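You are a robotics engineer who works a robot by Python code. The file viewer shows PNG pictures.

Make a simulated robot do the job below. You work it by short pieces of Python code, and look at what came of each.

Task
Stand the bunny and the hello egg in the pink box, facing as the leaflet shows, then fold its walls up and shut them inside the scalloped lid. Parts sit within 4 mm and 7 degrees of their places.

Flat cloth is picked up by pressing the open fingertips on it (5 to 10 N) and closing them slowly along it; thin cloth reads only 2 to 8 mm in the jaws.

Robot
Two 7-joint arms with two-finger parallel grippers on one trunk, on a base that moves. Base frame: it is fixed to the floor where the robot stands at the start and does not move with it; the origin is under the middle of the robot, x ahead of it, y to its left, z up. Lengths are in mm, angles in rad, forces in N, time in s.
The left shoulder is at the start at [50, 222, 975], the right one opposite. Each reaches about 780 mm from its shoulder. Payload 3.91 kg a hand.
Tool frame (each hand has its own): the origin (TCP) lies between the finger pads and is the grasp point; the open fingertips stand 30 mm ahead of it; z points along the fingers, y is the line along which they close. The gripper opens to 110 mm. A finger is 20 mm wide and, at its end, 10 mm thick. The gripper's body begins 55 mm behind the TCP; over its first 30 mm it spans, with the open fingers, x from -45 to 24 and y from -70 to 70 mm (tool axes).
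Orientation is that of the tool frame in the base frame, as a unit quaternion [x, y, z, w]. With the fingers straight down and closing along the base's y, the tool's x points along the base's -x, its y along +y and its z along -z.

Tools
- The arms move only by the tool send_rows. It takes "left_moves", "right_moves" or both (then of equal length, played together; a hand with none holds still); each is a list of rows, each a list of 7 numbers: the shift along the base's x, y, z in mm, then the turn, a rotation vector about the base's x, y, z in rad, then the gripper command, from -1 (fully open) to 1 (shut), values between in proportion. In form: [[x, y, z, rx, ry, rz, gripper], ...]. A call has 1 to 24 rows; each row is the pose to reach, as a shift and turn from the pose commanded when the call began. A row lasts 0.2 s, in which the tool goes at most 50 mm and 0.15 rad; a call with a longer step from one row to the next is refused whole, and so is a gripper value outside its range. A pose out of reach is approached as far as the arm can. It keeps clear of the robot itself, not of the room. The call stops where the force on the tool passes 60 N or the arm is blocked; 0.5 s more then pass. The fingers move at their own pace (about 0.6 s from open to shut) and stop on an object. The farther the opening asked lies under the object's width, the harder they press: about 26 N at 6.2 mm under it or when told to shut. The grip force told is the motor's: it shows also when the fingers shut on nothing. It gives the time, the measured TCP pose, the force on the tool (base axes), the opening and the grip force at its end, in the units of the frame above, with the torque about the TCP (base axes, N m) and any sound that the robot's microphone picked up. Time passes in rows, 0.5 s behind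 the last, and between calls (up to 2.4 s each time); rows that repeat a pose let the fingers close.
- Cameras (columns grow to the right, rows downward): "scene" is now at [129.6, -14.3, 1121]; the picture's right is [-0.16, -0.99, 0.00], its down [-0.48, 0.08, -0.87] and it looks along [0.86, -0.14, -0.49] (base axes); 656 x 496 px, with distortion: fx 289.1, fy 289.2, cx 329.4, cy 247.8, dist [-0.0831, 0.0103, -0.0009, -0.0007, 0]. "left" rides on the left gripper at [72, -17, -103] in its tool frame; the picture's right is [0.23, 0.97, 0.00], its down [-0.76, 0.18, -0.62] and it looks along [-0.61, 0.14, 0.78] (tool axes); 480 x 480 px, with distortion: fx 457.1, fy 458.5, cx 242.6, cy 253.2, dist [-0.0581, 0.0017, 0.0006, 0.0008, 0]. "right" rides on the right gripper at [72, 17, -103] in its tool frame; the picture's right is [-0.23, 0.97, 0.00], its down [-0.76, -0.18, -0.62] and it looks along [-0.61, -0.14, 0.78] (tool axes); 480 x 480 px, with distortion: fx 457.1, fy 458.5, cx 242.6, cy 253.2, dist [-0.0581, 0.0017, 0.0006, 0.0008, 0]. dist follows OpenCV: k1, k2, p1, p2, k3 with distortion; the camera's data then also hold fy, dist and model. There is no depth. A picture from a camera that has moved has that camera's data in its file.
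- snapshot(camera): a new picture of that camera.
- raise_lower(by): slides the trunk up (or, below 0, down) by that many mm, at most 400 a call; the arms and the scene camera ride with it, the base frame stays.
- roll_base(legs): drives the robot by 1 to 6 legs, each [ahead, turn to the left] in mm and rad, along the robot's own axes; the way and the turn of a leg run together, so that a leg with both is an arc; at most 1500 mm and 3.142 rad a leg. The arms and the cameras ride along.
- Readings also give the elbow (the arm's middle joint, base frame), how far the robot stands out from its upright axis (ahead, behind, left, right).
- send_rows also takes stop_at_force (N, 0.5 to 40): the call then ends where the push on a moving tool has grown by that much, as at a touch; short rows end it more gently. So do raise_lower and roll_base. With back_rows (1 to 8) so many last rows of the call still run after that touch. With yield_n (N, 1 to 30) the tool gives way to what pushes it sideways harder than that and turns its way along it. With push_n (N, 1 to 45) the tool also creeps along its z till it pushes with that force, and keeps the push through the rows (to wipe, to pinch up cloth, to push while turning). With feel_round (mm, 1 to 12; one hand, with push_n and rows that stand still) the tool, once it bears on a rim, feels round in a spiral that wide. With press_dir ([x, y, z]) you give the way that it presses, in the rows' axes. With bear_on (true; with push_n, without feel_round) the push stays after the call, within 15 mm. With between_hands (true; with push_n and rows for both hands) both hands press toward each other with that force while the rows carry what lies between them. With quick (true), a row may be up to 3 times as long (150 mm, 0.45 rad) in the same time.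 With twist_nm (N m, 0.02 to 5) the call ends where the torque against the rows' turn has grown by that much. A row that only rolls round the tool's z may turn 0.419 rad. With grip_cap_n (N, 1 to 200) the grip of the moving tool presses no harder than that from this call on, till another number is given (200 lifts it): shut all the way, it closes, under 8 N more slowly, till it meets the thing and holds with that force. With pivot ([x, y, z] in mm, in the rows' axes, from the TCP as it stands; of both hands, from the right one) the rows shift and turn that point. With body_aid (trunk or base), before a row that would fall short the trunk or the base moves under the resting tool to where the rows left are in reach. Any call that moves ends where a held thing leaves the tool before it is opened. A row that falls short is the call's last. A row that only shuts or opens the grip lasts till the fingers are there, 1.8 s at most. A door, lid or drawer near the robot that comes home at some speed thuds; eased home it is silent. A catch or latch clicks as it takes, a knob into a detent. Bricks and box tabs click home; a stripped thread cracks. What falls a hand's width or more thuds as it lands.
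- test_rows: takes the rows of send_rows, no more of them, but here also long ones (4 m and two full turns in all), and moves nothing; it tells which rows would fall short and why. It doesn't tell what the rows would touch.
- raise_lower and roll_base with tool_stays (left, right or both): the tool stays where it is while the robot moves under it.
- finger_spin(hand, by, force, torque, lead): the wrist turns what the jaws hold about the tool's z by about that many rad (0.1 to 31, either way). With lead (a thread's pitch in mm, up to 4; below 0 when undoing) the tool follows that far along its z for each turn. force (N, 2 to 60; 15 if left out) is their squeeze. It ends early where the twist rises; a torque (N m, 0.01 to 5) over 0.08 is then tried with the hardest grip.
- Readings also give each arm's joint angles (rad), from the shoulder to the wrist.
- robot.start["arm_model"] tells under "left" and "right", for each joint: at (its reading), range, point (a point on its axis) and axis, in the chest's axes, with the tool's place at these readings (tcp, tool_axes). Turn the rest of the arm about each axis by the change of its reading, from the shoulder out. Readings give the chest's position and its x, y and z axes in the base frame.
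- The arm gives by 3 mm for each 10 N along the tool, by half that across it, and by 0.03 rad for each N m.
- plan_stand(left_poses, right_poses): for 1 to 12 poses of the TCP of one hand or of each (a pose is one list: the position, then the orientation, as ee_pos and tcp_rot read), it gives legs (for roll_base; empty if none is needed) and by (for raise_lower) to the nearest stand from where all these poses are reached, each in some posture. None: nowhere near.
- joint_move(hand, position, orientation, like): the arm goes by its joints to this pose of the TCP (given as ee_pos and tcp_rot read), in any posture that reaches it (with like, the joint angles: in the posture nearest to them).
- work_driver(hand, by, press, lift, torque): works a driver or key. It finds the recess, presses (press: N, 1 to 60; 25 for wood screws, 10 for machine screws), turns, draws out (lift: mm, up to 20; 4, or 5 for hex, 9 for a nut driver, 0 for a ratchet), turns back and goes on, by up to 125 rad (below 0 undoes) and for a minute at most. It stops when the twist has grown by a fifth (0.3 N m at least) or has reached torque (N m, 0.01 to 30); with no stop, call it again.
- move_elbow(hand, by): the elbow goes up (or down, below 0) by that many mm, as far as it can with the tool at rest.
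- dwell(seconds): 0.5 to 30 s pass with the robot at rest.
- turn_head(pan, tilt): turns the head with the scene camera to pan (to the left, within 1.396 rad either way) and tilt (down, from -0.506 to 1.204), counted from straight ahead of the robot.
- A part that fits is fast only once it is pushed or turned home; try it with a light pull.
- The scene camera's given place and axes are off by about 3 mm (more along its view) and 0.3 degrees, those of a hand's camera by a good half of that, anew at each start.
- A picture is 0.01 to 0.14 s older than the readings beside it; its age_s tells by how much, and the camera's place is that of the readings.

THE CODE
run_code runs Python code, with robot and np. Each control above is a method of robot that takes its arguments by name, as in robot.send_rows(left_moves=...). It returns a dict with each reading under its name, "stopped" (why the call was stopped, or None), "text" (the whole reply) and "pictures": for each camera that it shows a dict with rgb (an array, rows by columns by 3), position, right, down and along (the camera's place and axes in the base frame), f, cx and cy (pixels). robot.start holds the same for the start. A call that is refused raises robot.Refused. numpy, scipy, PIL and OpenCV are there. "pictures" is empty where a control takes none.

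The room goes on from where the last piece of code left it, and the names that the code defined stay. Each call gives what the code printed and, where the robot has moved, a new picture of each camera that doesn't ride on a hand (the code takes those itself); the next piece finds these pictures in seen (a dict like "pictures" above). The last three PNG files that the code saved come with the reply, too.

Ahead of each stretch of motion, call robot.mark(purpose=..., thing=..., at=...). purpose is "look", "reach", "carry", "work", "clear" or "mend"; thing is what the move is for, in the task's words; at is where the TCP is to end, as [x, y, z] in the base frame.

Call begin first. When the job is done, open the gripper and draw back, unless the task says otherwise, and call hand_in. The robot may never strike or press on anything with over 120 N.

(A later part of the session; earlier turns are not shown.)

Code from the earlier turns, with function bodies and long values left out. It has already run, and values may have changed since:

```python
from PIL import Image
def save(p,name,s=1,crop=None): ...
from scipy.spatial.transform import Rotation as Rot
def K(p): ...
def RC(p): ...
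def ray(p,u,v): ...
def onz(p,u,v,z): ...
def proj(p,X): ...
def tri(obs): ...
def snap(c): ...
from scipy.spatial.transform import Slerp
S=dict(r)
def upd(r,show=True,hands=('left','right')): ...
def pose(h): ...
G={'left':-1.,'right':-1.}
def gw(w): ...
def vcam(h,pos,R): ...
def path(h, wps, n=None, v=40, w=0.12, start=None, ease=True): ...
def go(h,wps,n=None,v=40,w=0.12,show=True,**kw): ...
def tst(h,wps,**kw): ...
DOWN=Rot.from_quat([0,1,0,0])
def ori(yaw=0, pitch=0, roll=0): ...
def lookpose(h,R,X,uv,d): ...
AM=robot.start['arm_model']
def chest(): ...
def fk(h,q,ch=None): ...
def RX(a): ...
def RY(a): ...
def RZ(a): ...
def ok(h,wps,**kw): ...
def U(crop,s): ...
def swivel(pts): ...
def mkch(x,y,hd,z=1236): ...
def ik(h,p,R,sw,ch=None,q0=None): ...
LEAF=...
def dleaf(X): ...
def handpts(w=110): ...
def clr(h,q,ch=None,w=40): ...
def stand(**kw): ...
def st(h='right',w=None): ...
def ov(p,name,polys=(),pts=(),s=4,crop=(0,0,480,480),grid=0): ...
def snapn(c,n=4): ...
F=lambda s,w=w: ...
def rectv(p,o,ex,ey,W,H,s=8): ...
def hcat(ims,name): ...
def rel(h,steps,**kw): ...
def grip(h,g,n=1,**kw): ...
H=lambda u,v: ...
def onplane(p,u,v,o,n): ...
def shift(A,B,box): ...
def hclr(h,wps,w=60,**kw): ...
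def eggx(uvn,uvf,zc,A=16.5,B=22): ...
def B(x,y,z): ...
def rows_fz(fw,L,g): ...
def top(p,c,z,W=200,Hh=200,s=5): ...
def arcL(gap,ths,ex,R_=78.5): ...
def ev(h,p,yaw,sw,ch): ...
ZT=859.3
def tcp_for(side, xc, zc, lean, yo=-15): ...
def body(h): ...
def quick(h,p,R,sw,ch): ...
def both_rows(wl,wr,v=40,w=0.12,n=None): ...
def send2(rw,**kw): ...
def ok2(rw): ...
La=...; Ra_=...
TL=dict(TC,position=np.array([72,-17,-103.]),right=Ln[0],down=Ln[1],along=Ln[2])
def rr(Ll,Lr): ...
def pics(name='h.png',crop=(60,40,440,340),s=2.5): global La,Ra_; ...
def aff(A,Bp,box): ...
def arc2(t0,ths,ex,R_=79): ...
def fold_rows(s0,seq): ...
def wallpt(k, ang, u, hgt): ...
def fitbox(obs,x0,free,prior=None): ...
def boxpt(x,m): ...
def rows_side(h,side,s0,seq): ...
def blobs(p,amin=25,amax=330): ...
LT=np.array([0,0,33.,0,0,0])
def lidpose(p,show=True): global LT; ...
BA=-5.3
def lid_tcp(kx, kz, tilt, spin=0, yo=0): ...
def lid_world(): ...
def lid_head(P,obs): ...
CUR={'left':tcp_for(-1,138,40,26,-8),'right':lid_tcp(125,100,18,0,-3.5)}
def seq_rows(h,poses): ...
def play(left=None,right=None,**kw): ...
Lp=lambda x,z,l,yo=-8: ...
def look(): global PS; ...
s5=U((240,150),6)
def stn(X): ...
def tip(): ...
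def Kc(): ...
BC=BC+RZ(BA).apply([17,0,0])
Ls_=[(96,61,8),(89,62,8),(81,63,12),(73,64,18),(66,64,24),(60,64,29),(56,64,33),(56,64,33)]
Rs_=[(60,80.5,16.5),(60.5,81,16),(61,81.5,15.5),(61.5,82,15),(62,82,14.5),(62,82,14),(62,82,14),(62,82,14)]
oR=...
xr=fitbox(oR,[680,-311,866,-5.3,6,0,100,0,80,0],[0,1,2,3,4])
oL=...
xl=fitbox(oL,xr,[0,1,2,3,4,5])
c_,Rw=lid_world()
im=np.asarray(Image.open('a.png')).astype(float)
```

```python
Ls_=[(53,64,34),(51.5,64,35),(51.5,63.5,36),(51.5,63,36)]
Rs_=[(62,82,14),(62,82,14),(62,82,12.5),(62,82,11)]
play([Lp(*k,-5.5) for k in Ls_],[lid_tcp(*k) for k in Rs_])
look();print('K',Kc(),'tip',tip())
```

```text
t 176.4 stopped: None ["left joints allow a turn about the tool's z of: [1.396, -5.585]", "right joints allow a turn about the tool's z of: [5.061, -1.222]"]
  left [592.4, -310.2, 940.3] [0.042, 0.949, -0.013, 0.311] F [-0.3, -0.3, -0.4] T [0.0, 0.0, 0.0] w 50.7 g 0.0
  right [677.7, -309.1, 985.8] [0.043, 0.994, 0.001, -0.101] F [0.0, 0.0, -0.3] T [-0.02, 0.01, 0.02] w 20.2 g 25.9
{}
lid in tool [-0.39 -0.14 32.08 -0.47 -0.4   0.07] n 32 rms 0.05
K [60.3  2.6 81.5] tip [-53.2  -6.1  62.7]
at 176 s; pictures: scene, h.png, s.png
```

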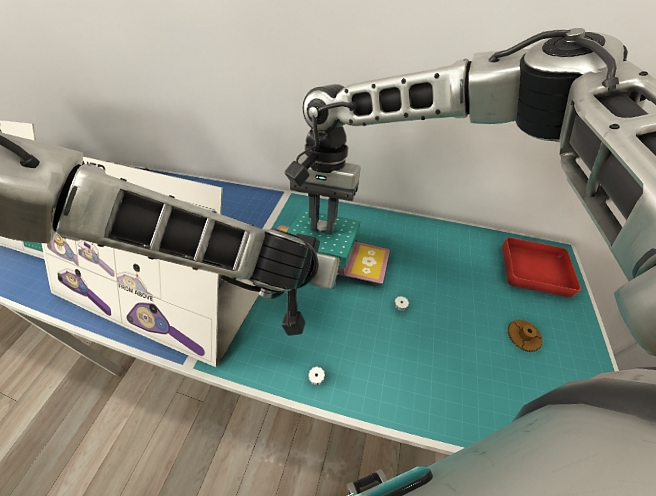

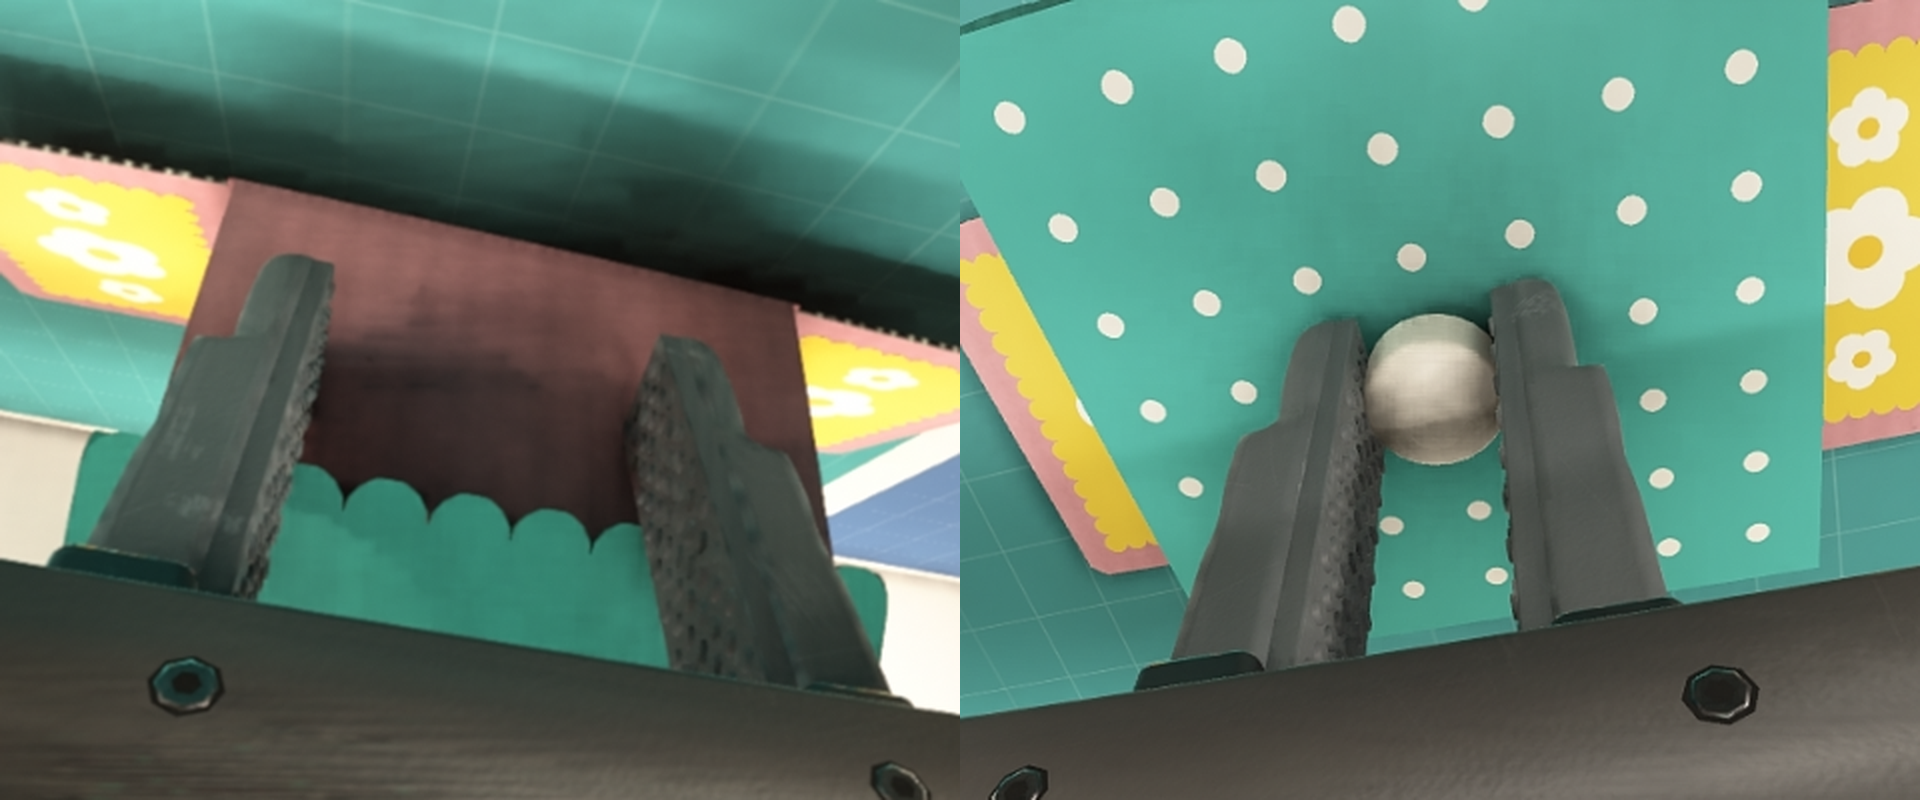

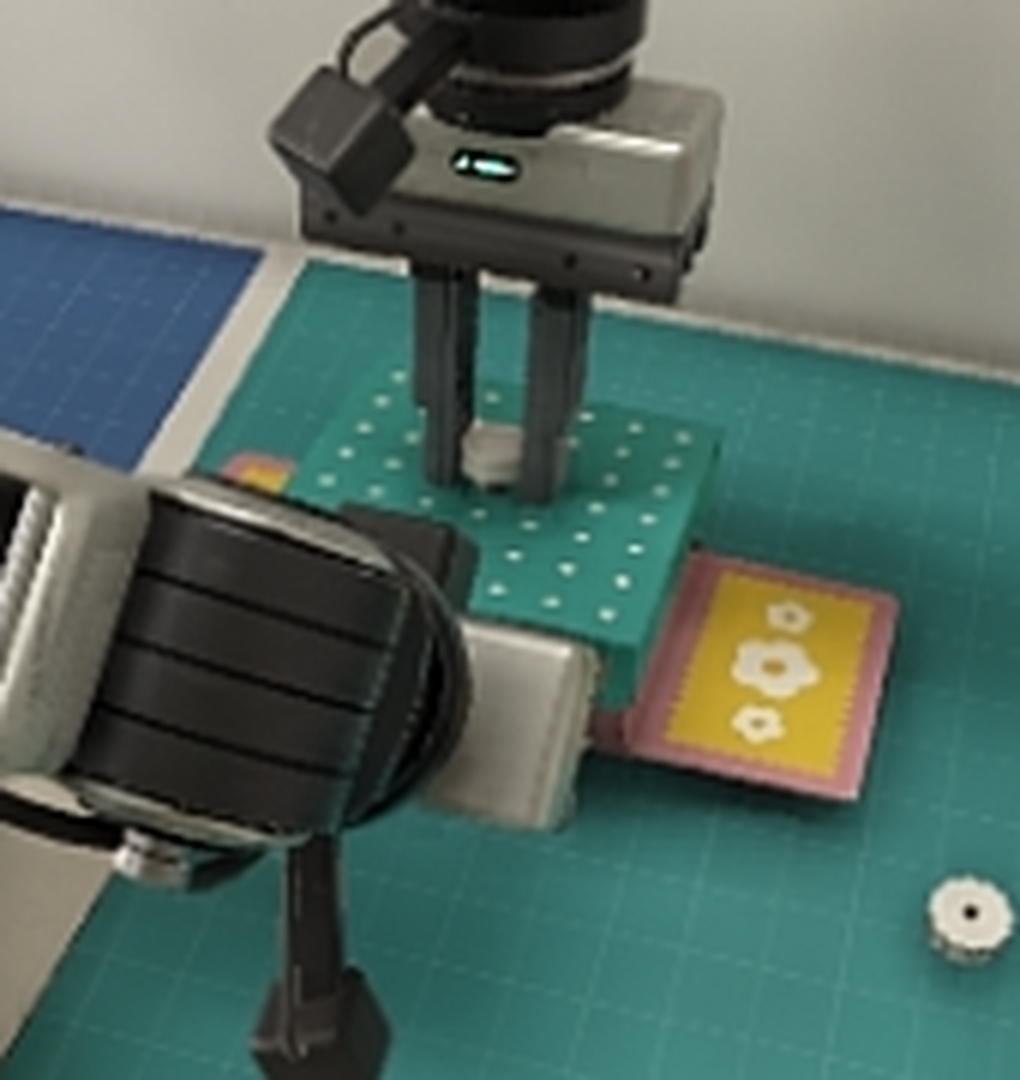

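```python
import inspect
print(CUR, G, BC, BA, ZT)
look()
```

```text
{'left': (array([ 594.286, -309.588,  940.693]), Rotation.from_matrix(array([[-0.806,  0.092,  0.585],
                            [ 0.075,  0.996, -0.054],
                            [-0.588,  0.   , -0.809]]))), 'right': (array([ 679.069, -311.525,  986.122]), Rotation.from_matrix(array([[-0.976,  0.09 , -0.197],
                            [ 0.089,  0.996,  0.01 ],
                            [ 0.197, -0.008, -0.98 ]])))} {'left': 0.054545454545454564, 'right': 1.0} [ 671.688 -311.244    0.   ] -5.3 859.3
lid in tool [-0.39 -0.14 32.07 -0.47 -0.4   0.07] n 32 rms 0.05
at 176 s; pictures: h.png, s.png
```

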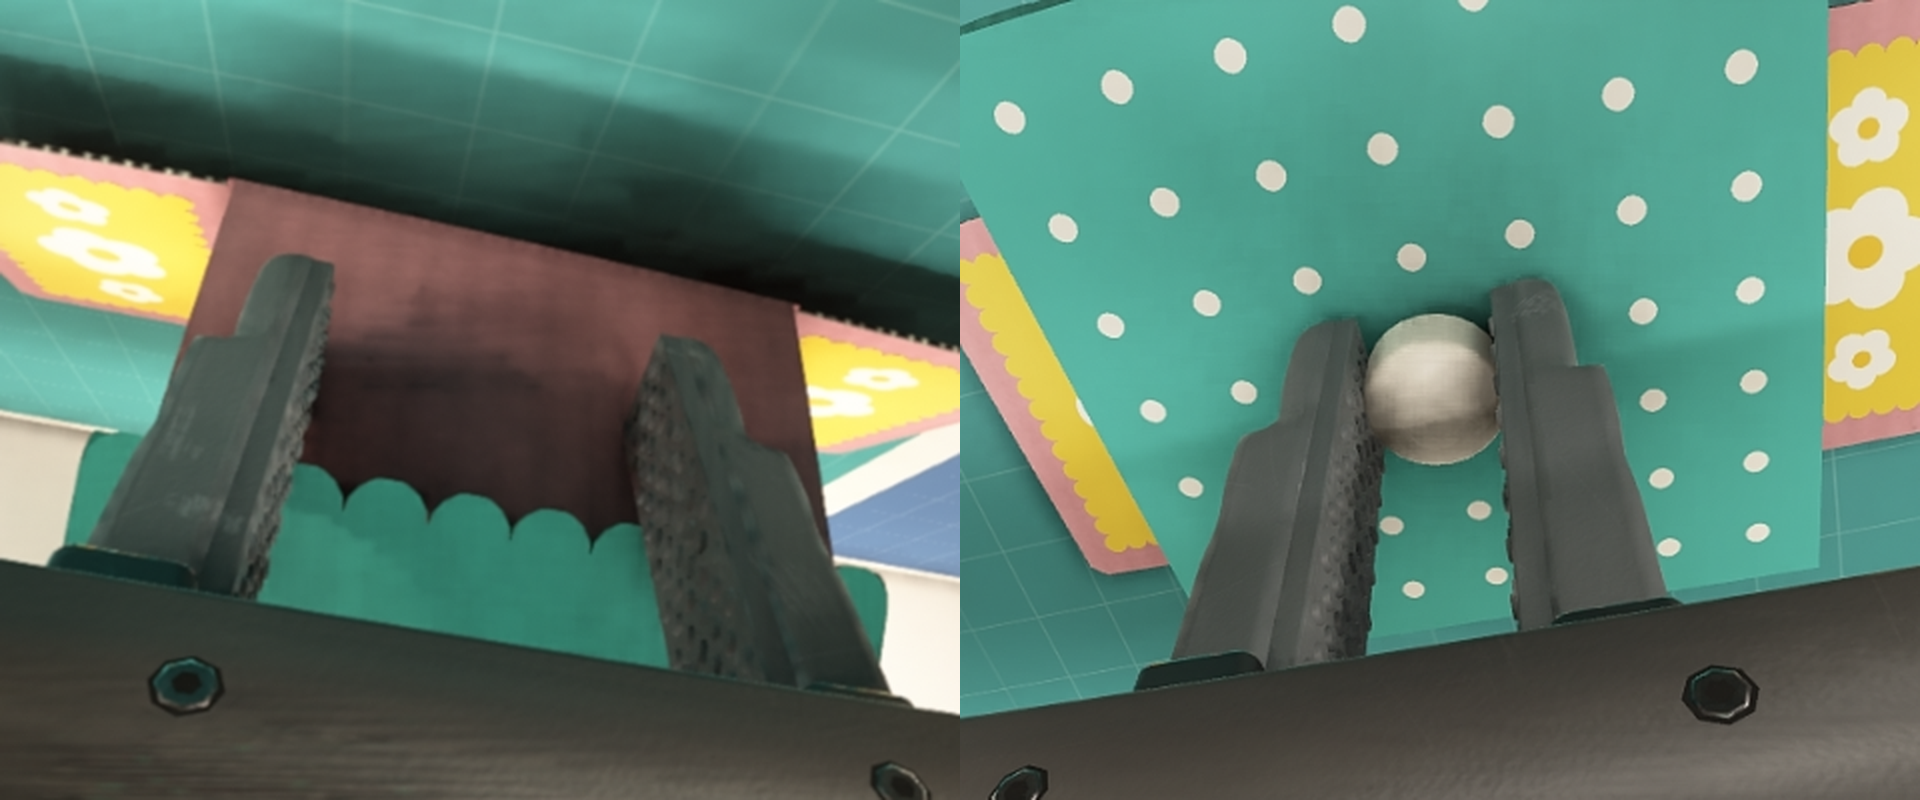

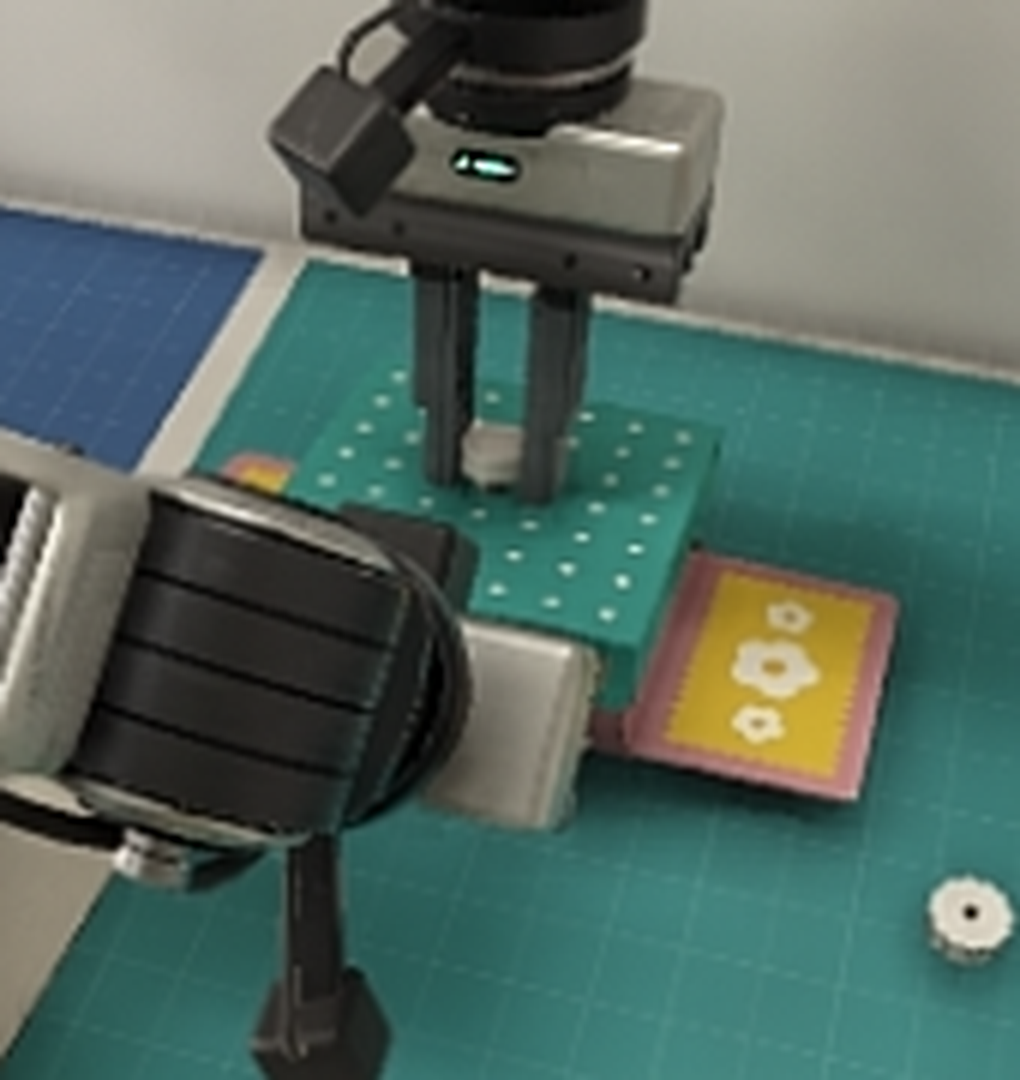

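```python
Rr=[lid_tcp(*a) for a in[(62.5,82,9.7),(63.5,82,8.2),(65,82.3,6.5),(66.5,82.6,4.8),(68,83,3),(69,83.5,1.3),(70,84,0),(70,84,0)]]
Ll=[Lp(*a) for a in[(52.5,60.5,36),(54,58,36),(56.5,56,36),(61,55,35),(68,55,33),(80,55,29),(97,55,23),(110,55,17)]]
robot.mark(purpose='work',thing='scalloped lid over the purple and teal walls',at=Rr[-1][0].tolist())
r=play(left=Ll,right=Rr);look();print(Kc(),tip())
```

```text
t 178.4 stopped: None ["left joints allow a turn about the tool's z of: [1.047, -5.76]", "right joints allow a turn about the tool's z of: [4.712, -1.396]"]
  left [543.7, -309.1, 939.2] [0.044, 0.988, -0.005, 0.151] F [0.3, 0.5, -0.7] T [0.0, 0.01, -0.02] w 50.7 g 0.1
  right [679.1, -310.0, 976.2] [0.046, 0.999, -0.002, -0.004] F [0.0, -0.1, -0.7] T [0.0, -0.01, -0.04] w 20.2 g 26.0
{}
lid in tool [-0.39 -0.15 32.09 -0.44 -0.4   0.08] n 33 rms 0.06
[69.4  1.6 83.3] [-109.1   -9.5   54.3]
at 178 s; pictures: scene, h.png, s.png
```

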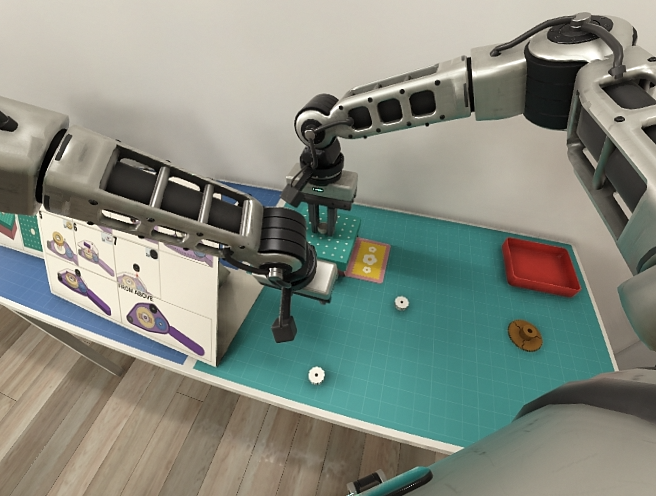

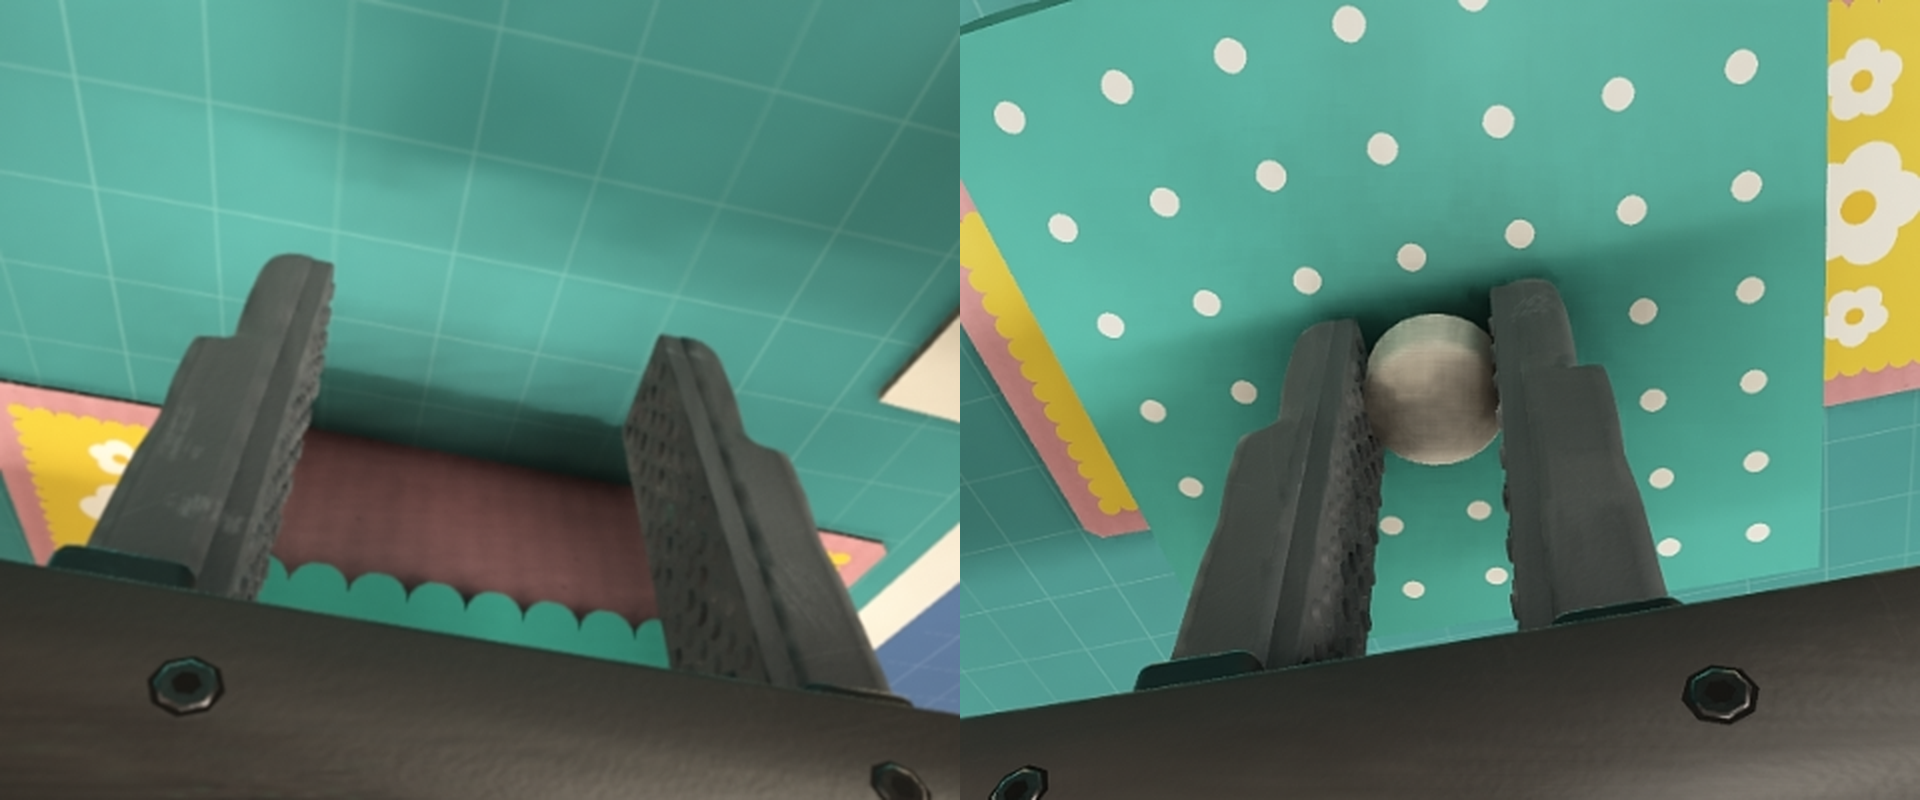

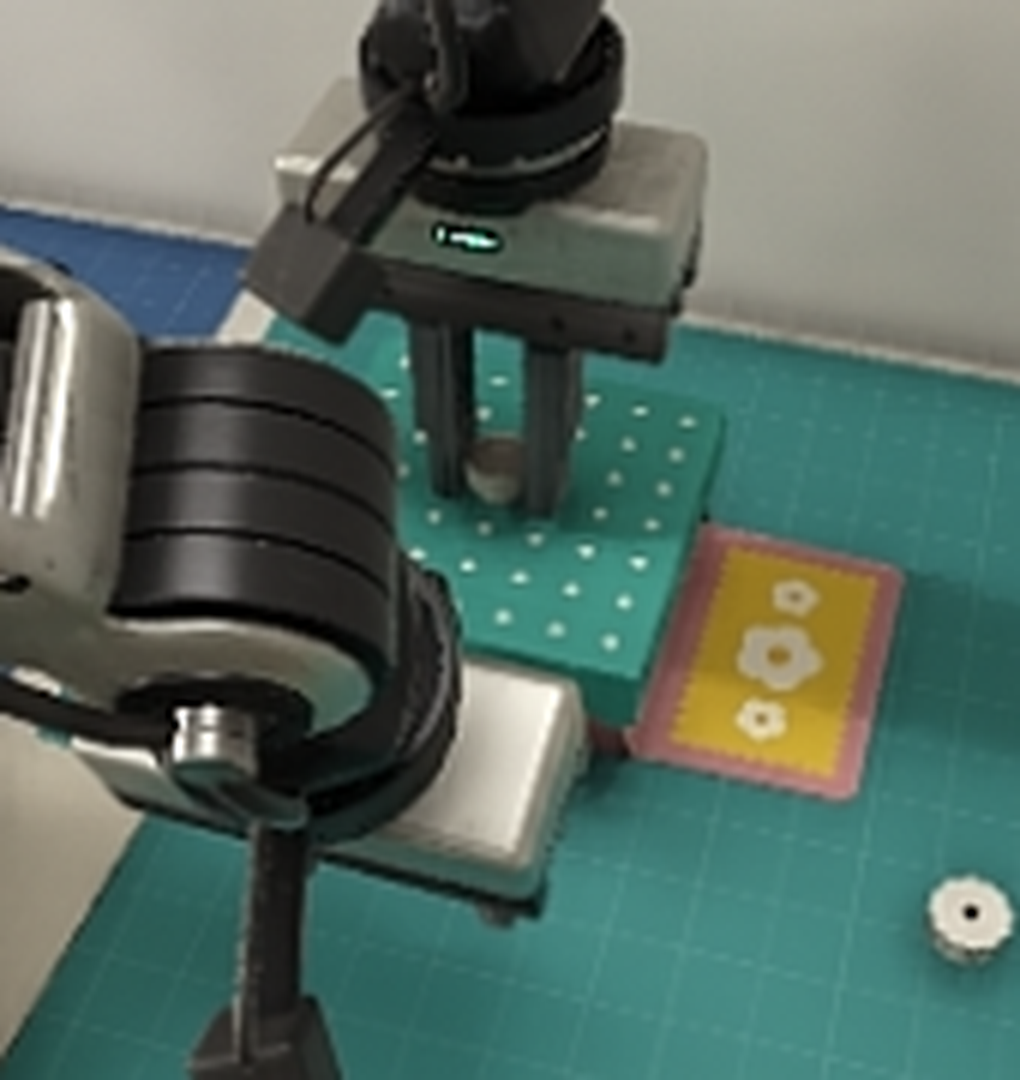

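```python
for uv in[(885,543),(0,382),(160,407),(820,533),(310,430),(630,487)]: print('L',uv,stn(onz(La,*H(*uv),ZT+1)))
for uv in[(1100-960,537),(1150-960,528),(1828-960,406),(1919-960,387)]: print('R',uv,stn(onz(Ra_,*H(*uv),ZT+1)))
for uv in[(905,567),(853,801),(628,752),(703,523)]: print('S',uv,stn(onz(PS,*s5(*uv),ZT+1)))
print('leaf foot',stn(onz(La,*H(880,400),ZT+1)))
st('left');st('right')
print(np.array(AM['right']['range']).round(2),np.array(AM['left']['range']).round(2))
save(PS,'s2.png',2)
```

```text
L (885, 543) [-26.5 133.6   1. ]
L (0, 382) [ -24.2 -123.1    1. ]
L (160, 407) [-26.2 -80.5   1. ]
L (820, 533) [-25.4 112.5   1. ]
L (310, 430) [-28.4 -40.    1. ]
L (630, 487) [-30.   50.7   1. ]
R (140, 537) [  91.2 -131.1    1. ]
R (190, 528) [  91.2 -113.7    1. ]
R (868, 406) [91.4 93.5  1. ]
R (959, 387) [ 90.4 118.8   1. ]
S (905, 567) [  88.5 -132.9    1. ]
S (853, 801) [ -24.4 -132.5    1. ]
S (628, 752) [-26.5 -53.1   1. ]
S (703, 523) [ 88.7 -53.    1. ]
leaf foot [-83.   96.6   1. ]
  q [1.824, -0.094, -2.213, 1.723, -1.745, 0.768, -1.864] elbow [367.6, -109.6, 1296.8] {'upper': 207, 'fore': 66, 'wrist': 58, 'hand': 32, 'sw': 53} chest z 1236.6
  q [1.738, 0.506, -2.059, 1.477, -1.365, 1.19, -1.611] elbow [628.5, -574.7, 1271.1] {'upper': 344, 'fore': 121, 'wrist': 112, 'hand': 61, 'sw': -67} chest z 1236.6
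[[-1.15  2.97]
 [-0.4   2.57]
 [-2.57  2.57]
 [ 0.03  2.51]
 [-2.86  2.86]
 [-2.01  2.01]
 [-3.    3.  ]] [[-1.15  2.97]
 [-0.4   2.57]
 [-2.57  2.57]
 [ 0.03  2.51]
 [-2.86  2.86]
 [-2.01  2.01]
 [-3.    3.  ]]
at 178 s; pictures: s2.png
```

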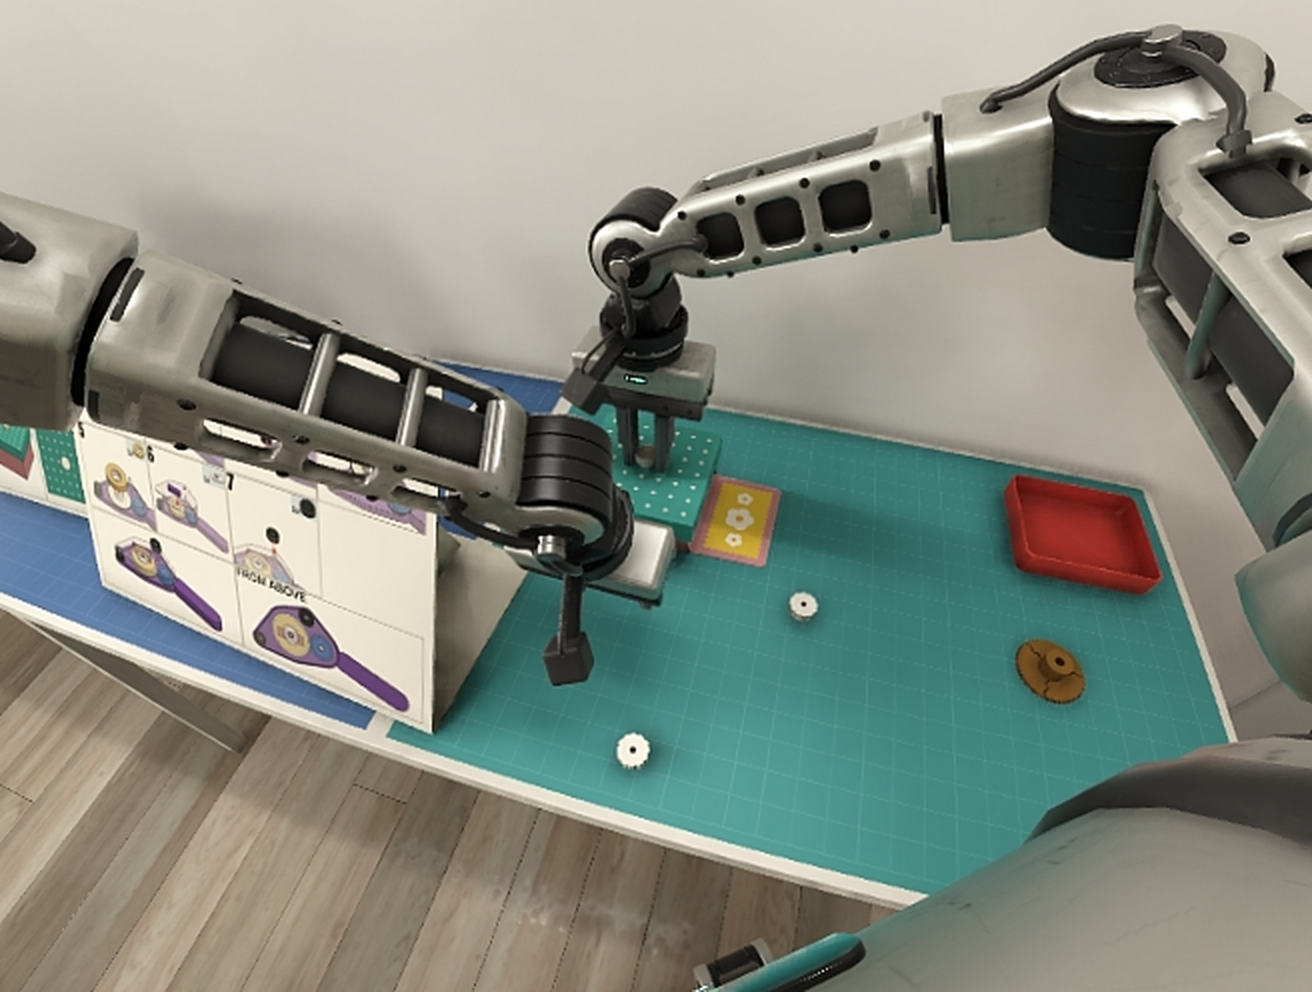

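```python
print({k:np.array(v).round() for k,v in LEAF.items()})
BC0,BA0=BC.copy(),BA
for dx,dy,da in[(15,-3,0),(15,-3,10),(32,0,10),(15,-3,20)]:
    BC,BA=BC0+RZ(BA0).apply([dx,dy,0]),BA0+da
    print('station',BC.round(1),BA)
    for a in[(139,0,-0.8),(96,62,0),(73,64,18),(56,64,33),(52,60,42)]:
        p,R=Lp(*a,0);q,e=ik('left',p,R,53,q0=S['left_joint angles']);print('  L',a,q.round(2),round(e,1),clr('left',q,w=52))
    for a in[(62,83,0,-90),(64,80,13,-90),(62,83,0,-270),(64,80,13,-270)]:
        p,R=lid_tcp(*a);q0=np.array(S['right_joint angles']);q0[6]+=np.radians(-a[3]-da);q,e=ik('right',p,R,-67,q0=q0);print('  R',a,q.round(2),round(e,1))
BC,BA=BC0.copy(),BA0
```

```text
{'TR': array([[ 408., -184.,  860.],
       [ 463.,  233.,  860.],
       [ 556., -204., 1124.]]), 'B': array([[ 533.,  291.,  860.],
       [ 545.,  705.,  860.],
       [ 685.,  282., 1123.]])}
station [ 686.3 -315.6    0. ] -5.3
  L (139, 0, -0.8) [ 1.68 -0.19 -2.26  1.39 -1.28  0.91 -2.34] 0.0 {'upper': 165, 'fore': 27, 'wrist': 51, 'hand': 36, 'sw': 53}
  L (96, 62, 0) [ 1.76 -0.22 -2.18  1.26 -1.14  1.04 -2.48] 0.0 {'upper': 179, 'fore': 37, 'wrist': 55, 'hand': 39, 'sw': 53}
  L (73, 64, 18) [ 1.79 -0.14 -2.19  1.5  -1.58  0.77 -2.1 ] 0.0 {'upper': 194, 'fore': 41, 'wrist': 49, 'hand': 33, 'sw': 53}
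  L (56, 64, 33) [ 1.77 -0.11 -2.24  1.63 -2.15  0.69 -1.62] 0.0 {'upper': 192, 'fore': 48, 'wrist': 50, 'hand': 34, 'sw': 53}
  L (52, 60, 42) [ 1.72 -0.1  -2.28  1.69 -2.53  0.73 -1.3 ] 0.0 {'upper': 184, 'fore': 51, 'wrist': 51, 'hand': 36, 'sw': 53}
  R (62, 83, 0, -90) [ 1.73  0.53 -2.06  1.47 -1.37  1.18 -0.07] 0.0
  R (64, 80, 13, -90) [ 1.7   0.5  -2.04  1.23 -1.08  1.29 -0.34] 0.0
  R (62, 83, 0, -270) [ 1.94  0.37 -2.42  1.47 -1.08  0.96  3.  ] 0.1
  R (64, 80, 13, -270) [ 1.7   0.5  -2.04  1.24 -1.1   1.3   2.82] 0.0
station [ 686.3 -315.6    0. ] 4.7
  L (139, 0, -0.8) [ 1.67 -0.26 -2.26  1.37 -1.26  0.91 -2.13] 0.0 {'upper': 157, 'fore': 45, 'wrist': 77, 'hand': 59, 'sw': 53}
  L (96, 62, 0) [ 1.76 -0.27 -2.17  1.24 -1.13  1.04 -2.28] 0.0 {'upper': 174, 'fore': 50, 'wrist': 73, 'hand': 53, 'sw': 53}
  L (73, 64, 18) [ 1.79 -0.21 -2.18  1.47 -1.6   0.84 -1.87] 0.0 {'upper': 187, 'fore': 60, 'wrist': 74, 'hand': 54, 'sw': 53}
  L (56, 64, 33) [ 1.76 -0.2  -2.22  1.59 -2.12  0.81 -1.44] 0.0 {'upper': 182, 'fore': 68, 'wrist': 79, 'hand': 57, 'sw': 53}
  L (52, 60, 42) [ 1.72 -0.2  -2.27  1.65 -2.43  0.88 -1.19] 0.0 {'upper': 172, 'fore': 73, 'wrist': 82, 'hand': 59, 'sw': 53}
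  R (62, 83, 0, -90) [ 1.73  0.52 -2.06  1.46 -1.37  1.18 -0.24] 0.0
  R (64, 80, 13, -90) [ 1.69  0.47 -2.03  1.19 -1.09  1.34 -0.51] 0.0
  R (62, 83, 0, -270) [ 1.73  0.52 -2.06  1.47 -1.39  1.19  2.92] 0.0
  R (64, 80, 13, -270) [ 1.69  0.47 -2.03  1.21 -1.11  1.34  2.65] 0.0
station [ 703.6 -314.2    0. ] 4.7
  L (139, 0, -0.8) [ 1.65 -0.28 -2.26  1.27 -1.22  0.94 -2.2 ] 0.0 {'upper': 152, 'fore': 38, 'wrist': 77, 'hand': 62, 'sw': 53}
  L (96, 62, 0) [ 1.73 -0.3  -2.18  1.13 -1.1   1.07 -2.35] 0.0 {'upper': 166, 'fore': 47, 'wrist': 76, 'hand': 58, 'sw': 53}
  L (73, 64, 18) [ 1.77 -0.23 -2.18  1.38 -1.55  0.84 -1.95] 0.0 {'upper': 180, 'fore': 53, 'wrist': 72, 'hand': 56, 'sw': 53}
  L (56, 64, 33) [ 1.75 -0.21 -2.22  1.51 -2.07  0.79 -1.51] 0.0 {'upper': 177, 'fore': 60, 'wrist': 77, 'hand': 60, 'sw': 53}
  L (52, 60, 42) [ 1.7  -0.22 -2.26  1.57 -2.39  0.84 -1.24] 0.0 {'upper': 168, 'fore': 64, 'wrist': 80, 'hand': 63, 'sw': 53}
  R (62, 83, 0, -90) [ 1.72  0.51 -2.05  1.38 -1.35  1.19 -0.31] 0.0
  R (64, 80, 13, -90) [ 1.67  0.44 -2.02  1.09 -1.08  1.37 -0.57] 0.0
  R (62, 83, 0, -270) [ 1.72  0.51 -2.05  1.39 -1.37  1.2   2.86] 0.0
  R (64, 80, 13, -270) [ 1.67  0.44 -2.02  1.11 -1.1   1.37  2.59] 0.0
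station [ 686.3 -315.6    0. ] 14.7
  L (139, 0, -0.8) [ 1.66 -0.33 -2.25  1.31 -1.23  0.93 -1.95] 0.0 {'upper': 149, 'fore': 60, 'wrist': 102, 'hand': 88, 'sw': 53}
  L (96, 62, 0) [ 1.75 -0.32 -2.16  1.19 -1.12  1.06 -2.09] 0.0 {'upper': 168, 'fore': 62, 'wrist': 91, 'hand': 76, 'sw': 53}
  L (73, 64, 18) [ 1.78 -0.28 -2.17  1.41 -1.59  0.91 -1.69] 0.0 {'upper': 177, 'fore': 75, 'wrist': 99, 'hand': 76, 'sw': 53}
  L (56, 64, 33) [ 1.75 -0.29 -2.2   1.52 -2.04  0.93 -1.31] 0.0 {'upper': 171, 'fore': 85, 'wrist': 106, 'hand': 76, 'sw': 53}
  L (52, 60, 42) [ 1.71 -0.31 -2.25  1.57 -2.31  1.01 -1.1 ] 0.0 {'upper': 160, 'fore': 90, 'wrist': 111, 'hand': 78, 'sw': 53}
  R (62, 83, 0, -90) [ 1.73  0.52 -2.06  1.46 -1.36  1.18 -0.42] 0.0
  R (64, 80, 13, -90) [ 1.68  0.44 -2.03  1.16 -1.11  1.38 -0.67] 0.0
  R (62, 83, 0, -270) [ 1.73  0.52 -2.06  1.48 -1.39  1.19  2.75] 0.0
  R (64, 80, 13, -270) [ 1.69  0.44 -2.03  1.18 -1.13  1.37  2.49] 0.0
at 178 s; pictures: none, as the robot has not moved
```

```python
def grid(x,y,z,d=8): return np.array(np.meshgrid(*[np.linspace(a,b,int(abs(b-a)/d)+2) for a,b in(x,y,z)])).reshape(3,-1).T
HP=np.vstack([grid((-45,28),(-74,74),(-55,-115),10),grid((50,98),(-40,40),(-85,-130),10),grid((30,75),(-30,30),(-130,-170),10),
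   [[45*np.cos(a),45*np.sin(a),z] for a in np.linspace(0,6.28,24) for z in range(-115,-290,-12)]])
from scipy.spatial import cKDTree
def hh(L,R_): return round(cKDTree(L[0]+L[1].apply(HP)).query(R_[0]+R_[1].apply(HP))[0].min())
def lid_at(c,z,yaw):
    R=RZ(yaw)*DOWN*Rot.from_rotvec(LT[3:],degrees=True).inv();return np.array([c[0],c[1],ZT+z+1.5])-R.apply(LT[:3]),R
def lerp(A,B_,ts):
    sl=Slerp([0,1],Rot.concatenate([A[1],B_[1]]));return [(A[0]+(B_[0]-A[0])*t,sl(t)) for t in ts]
cx=[11,17,23,28,31,32,32,32,32,32,32,32,32,32,32,32,32]
sp=[0,0.5,2,4.5,9,15,22,29,36,43,50,57,64,70,75,78.5,80]
Rr=[lid_at(B(c,-0.5,0),84,BA0-s) for c,s in zip(cx,sp)]
BC,BA=BC0+RZ(BA0).apply([32,0,0]),BA0+10
ts=np.linspace(0,1,len(cx)+1)[1:];ts=3*ts**2-2*ts**3
Ll=lerp(CUR['left'],Lp(156,22,-0.8,0),np.clip(ts,0,1))
print([hh(a,b) for a,b in zip(Ll,Rr)],[round(dleaf(p+R.apply(HP))) for p,R in Rr])
if min(hh(a,b) for a,b in zip(Ll,Rr))>15:
    robot.mark(purpose='work',thing='pink box, turned by its lid to bring a yellow wall to the front',at=Rr[-1][0].tolist())
    r=play(left=Ll,right=Rr);look();print(tip())
```

```text
[31, 36, 39, 41, 40, 38, 36, 36, 39, 43, 49, 47, 45, 44, 45, 46, 46] [65, 68, 71, 73, 75, 77, 81, 84, 83, 80, 77, 77, 80, 86, 92, 96, 99]
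t 182.4 stopped: None ["left joints allow a turn about the tool's z of: [0.873, -5.236]", "right joints allow a turn about the tool's z of: [3.491, -2.618]"]
  left [536.7, -327.0, 912.3] [-0.041, 0.999, 0.0, -0.005] F [0.0, 0.8, -1.1] T [-0.01, 0.0, 0.0] w 50.7 g 0.2
  right [701.8, -312.6, 975.5] [0.675, 0.737, 0.001, -0.005] F [0.4, -0.5, 0.7] T [-0.02, -0.01, -0.01] w 20.2 g 26.5
{}
lid in tool [-0.39 -0.15 32.1  -0.44 -0.44  0.07] n 32 rms 0.05
[-157.6    0.9   22.9]
at 182 s; pictures: scene, h.png, s.png
```

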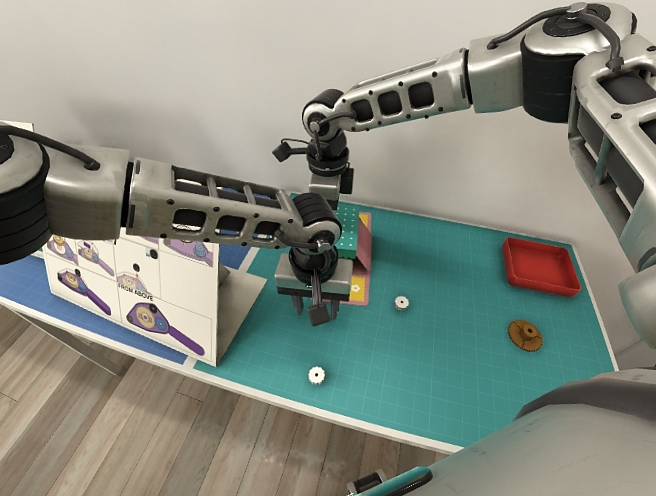

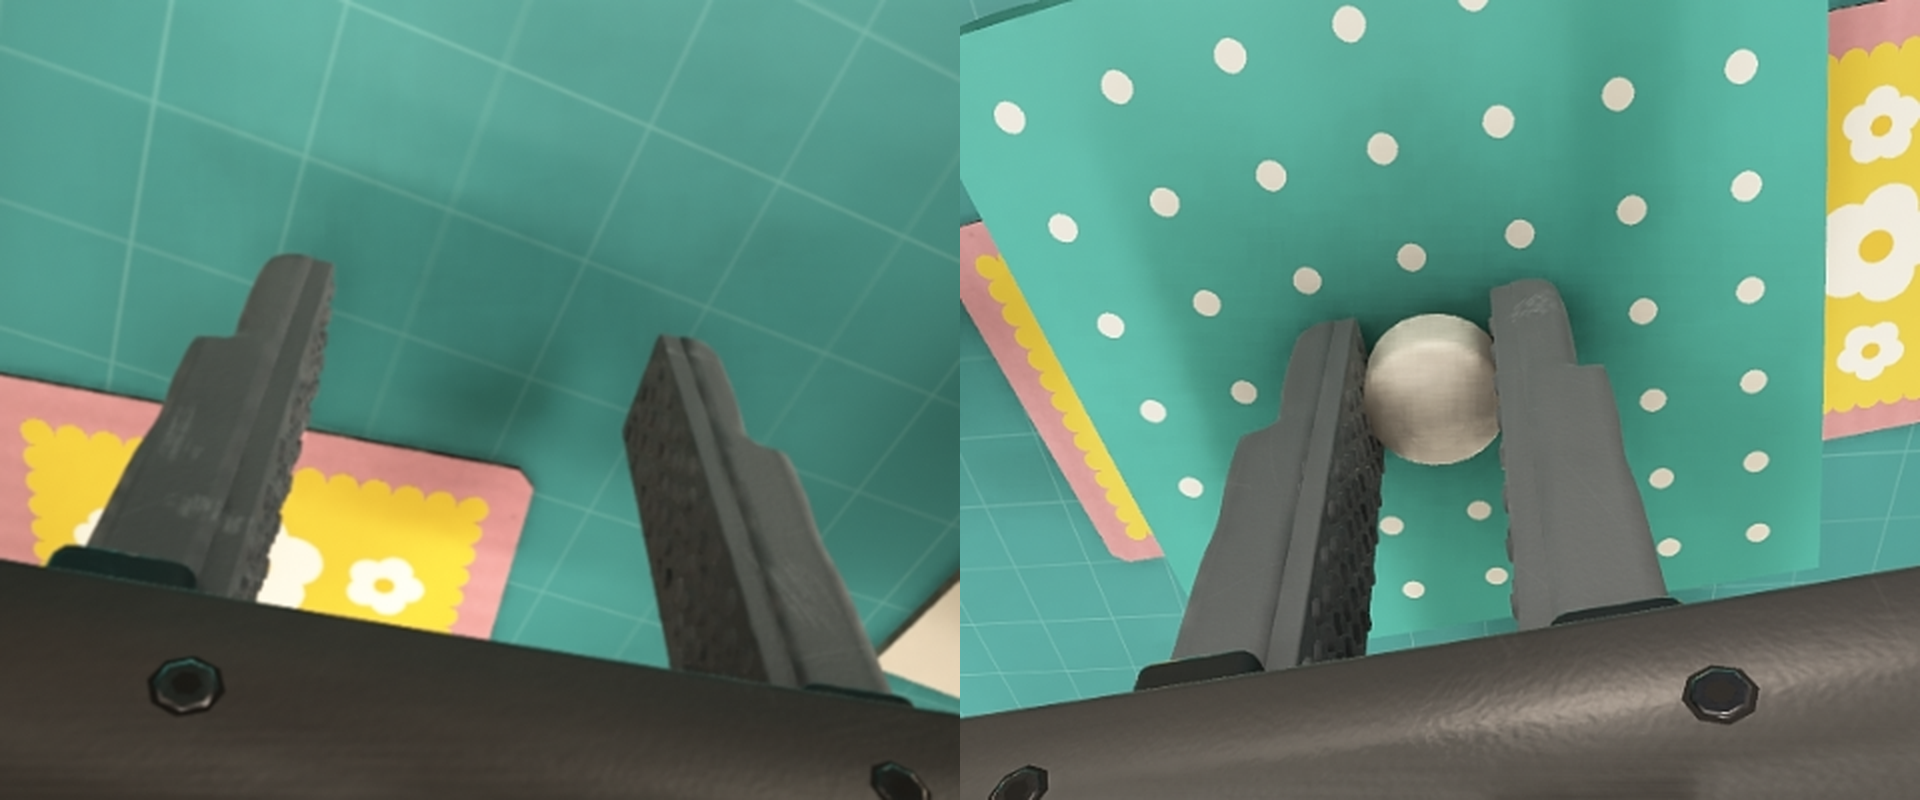

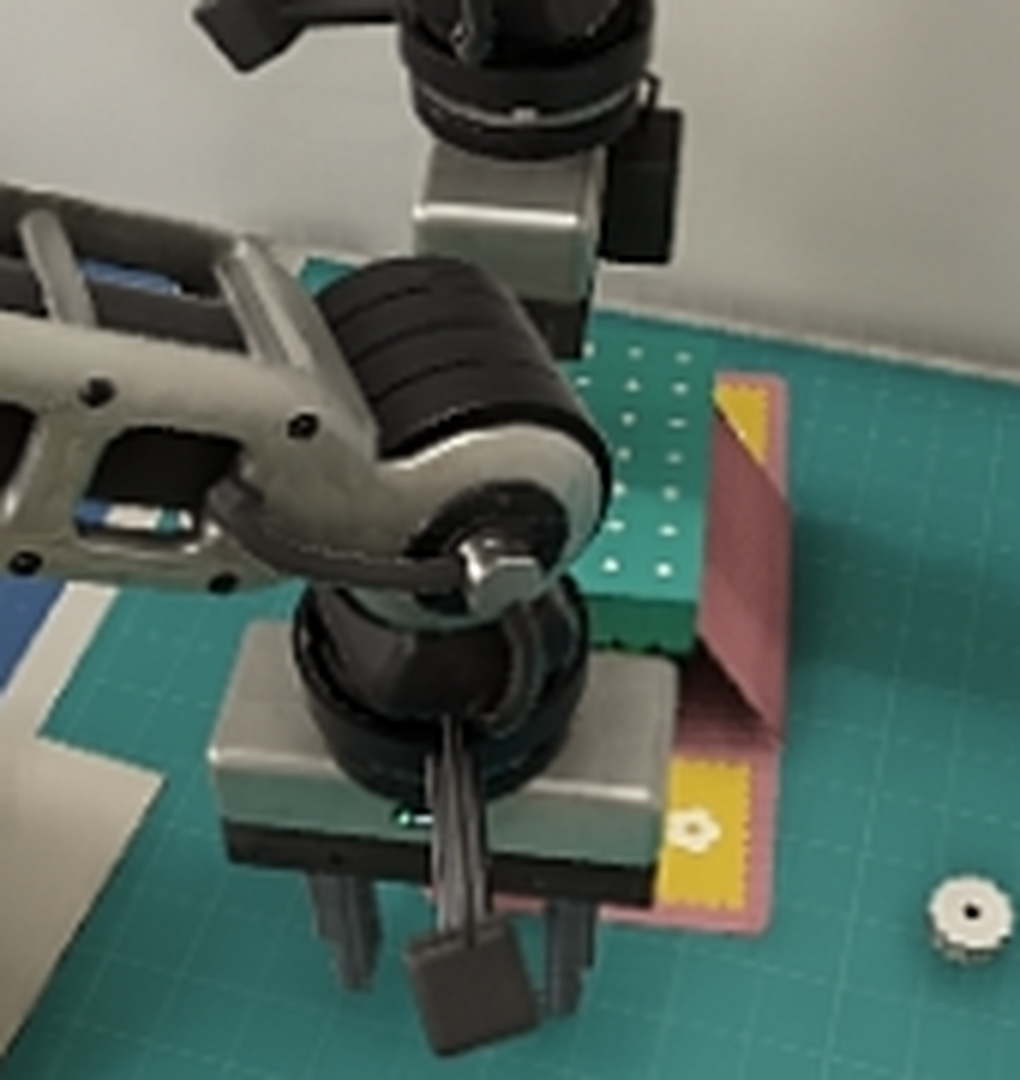

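```python
for uv in[(0,375),(160,404),(310,430),(520,468),(533,488),(492,638)]: print('L',uv,stn(onz(La,*H(*uv),ZT+1)))
for uv in[(1130-960,561),(1163-960,555),(1824-960,441),(1919-960,425),(2,226),(20,221),(1830-960,12)]: print('R',uv,stn(onz(Ra_,*H(*uv),ZT+1)))
for uv in[(768,932),(781,742),(792,510),(787,374)]: print('S',uv,stn(onz(PS,*s5(*uv),ZT+1)))
c_,Rw=lid_world();print('lid',stn(c_),Rw.as_euler('ZYX',degrees=True).round(1))
save(PS,'s2.png',12,(320,195,400,315));save(Ra_,'r2.png',2);save(La,'l2.png',2)
```

```text
L (0, 375) [-128.7  -91.     1. ]
L (160, 404) [-128.9  -59.2    1. ]
L (310, 430) [-129.4  -28.7    1. ]
L (520, 468) [-129.7   15.7    1. ]
L (533, 488) [-125.2   19.7    1. ]
L (492, 638) [-78.4  21.7   1. ]
R (170, 561) [-129.1  -93.     1. ]
R (203, 555) [-117.5  -92.8    1. ]
R (864, 441) [ 88.1 -93.    1. ]
R (959, 425) [115.1 -93.1   1. ]
R (2, 226) [-123.6   20.4    1. ]
R (20, 221) [-118.4   20.4    1. ]
R (870, 12) [87.5 22.1  1. ]
S (768, 932) [-133.6  -93.2    1. ]
S (781, 742) [-56.8 -95.2   1. ]
S (792, 510) [ 57.3 -96.6   1. ]
S (787, 374) [137.6 -92.8   1. ]
lid [-1.9  1.6 84.1] [-85.    0.1   0.1]
at 182 s; pictures: s2.png, r2.png, l2.png
```

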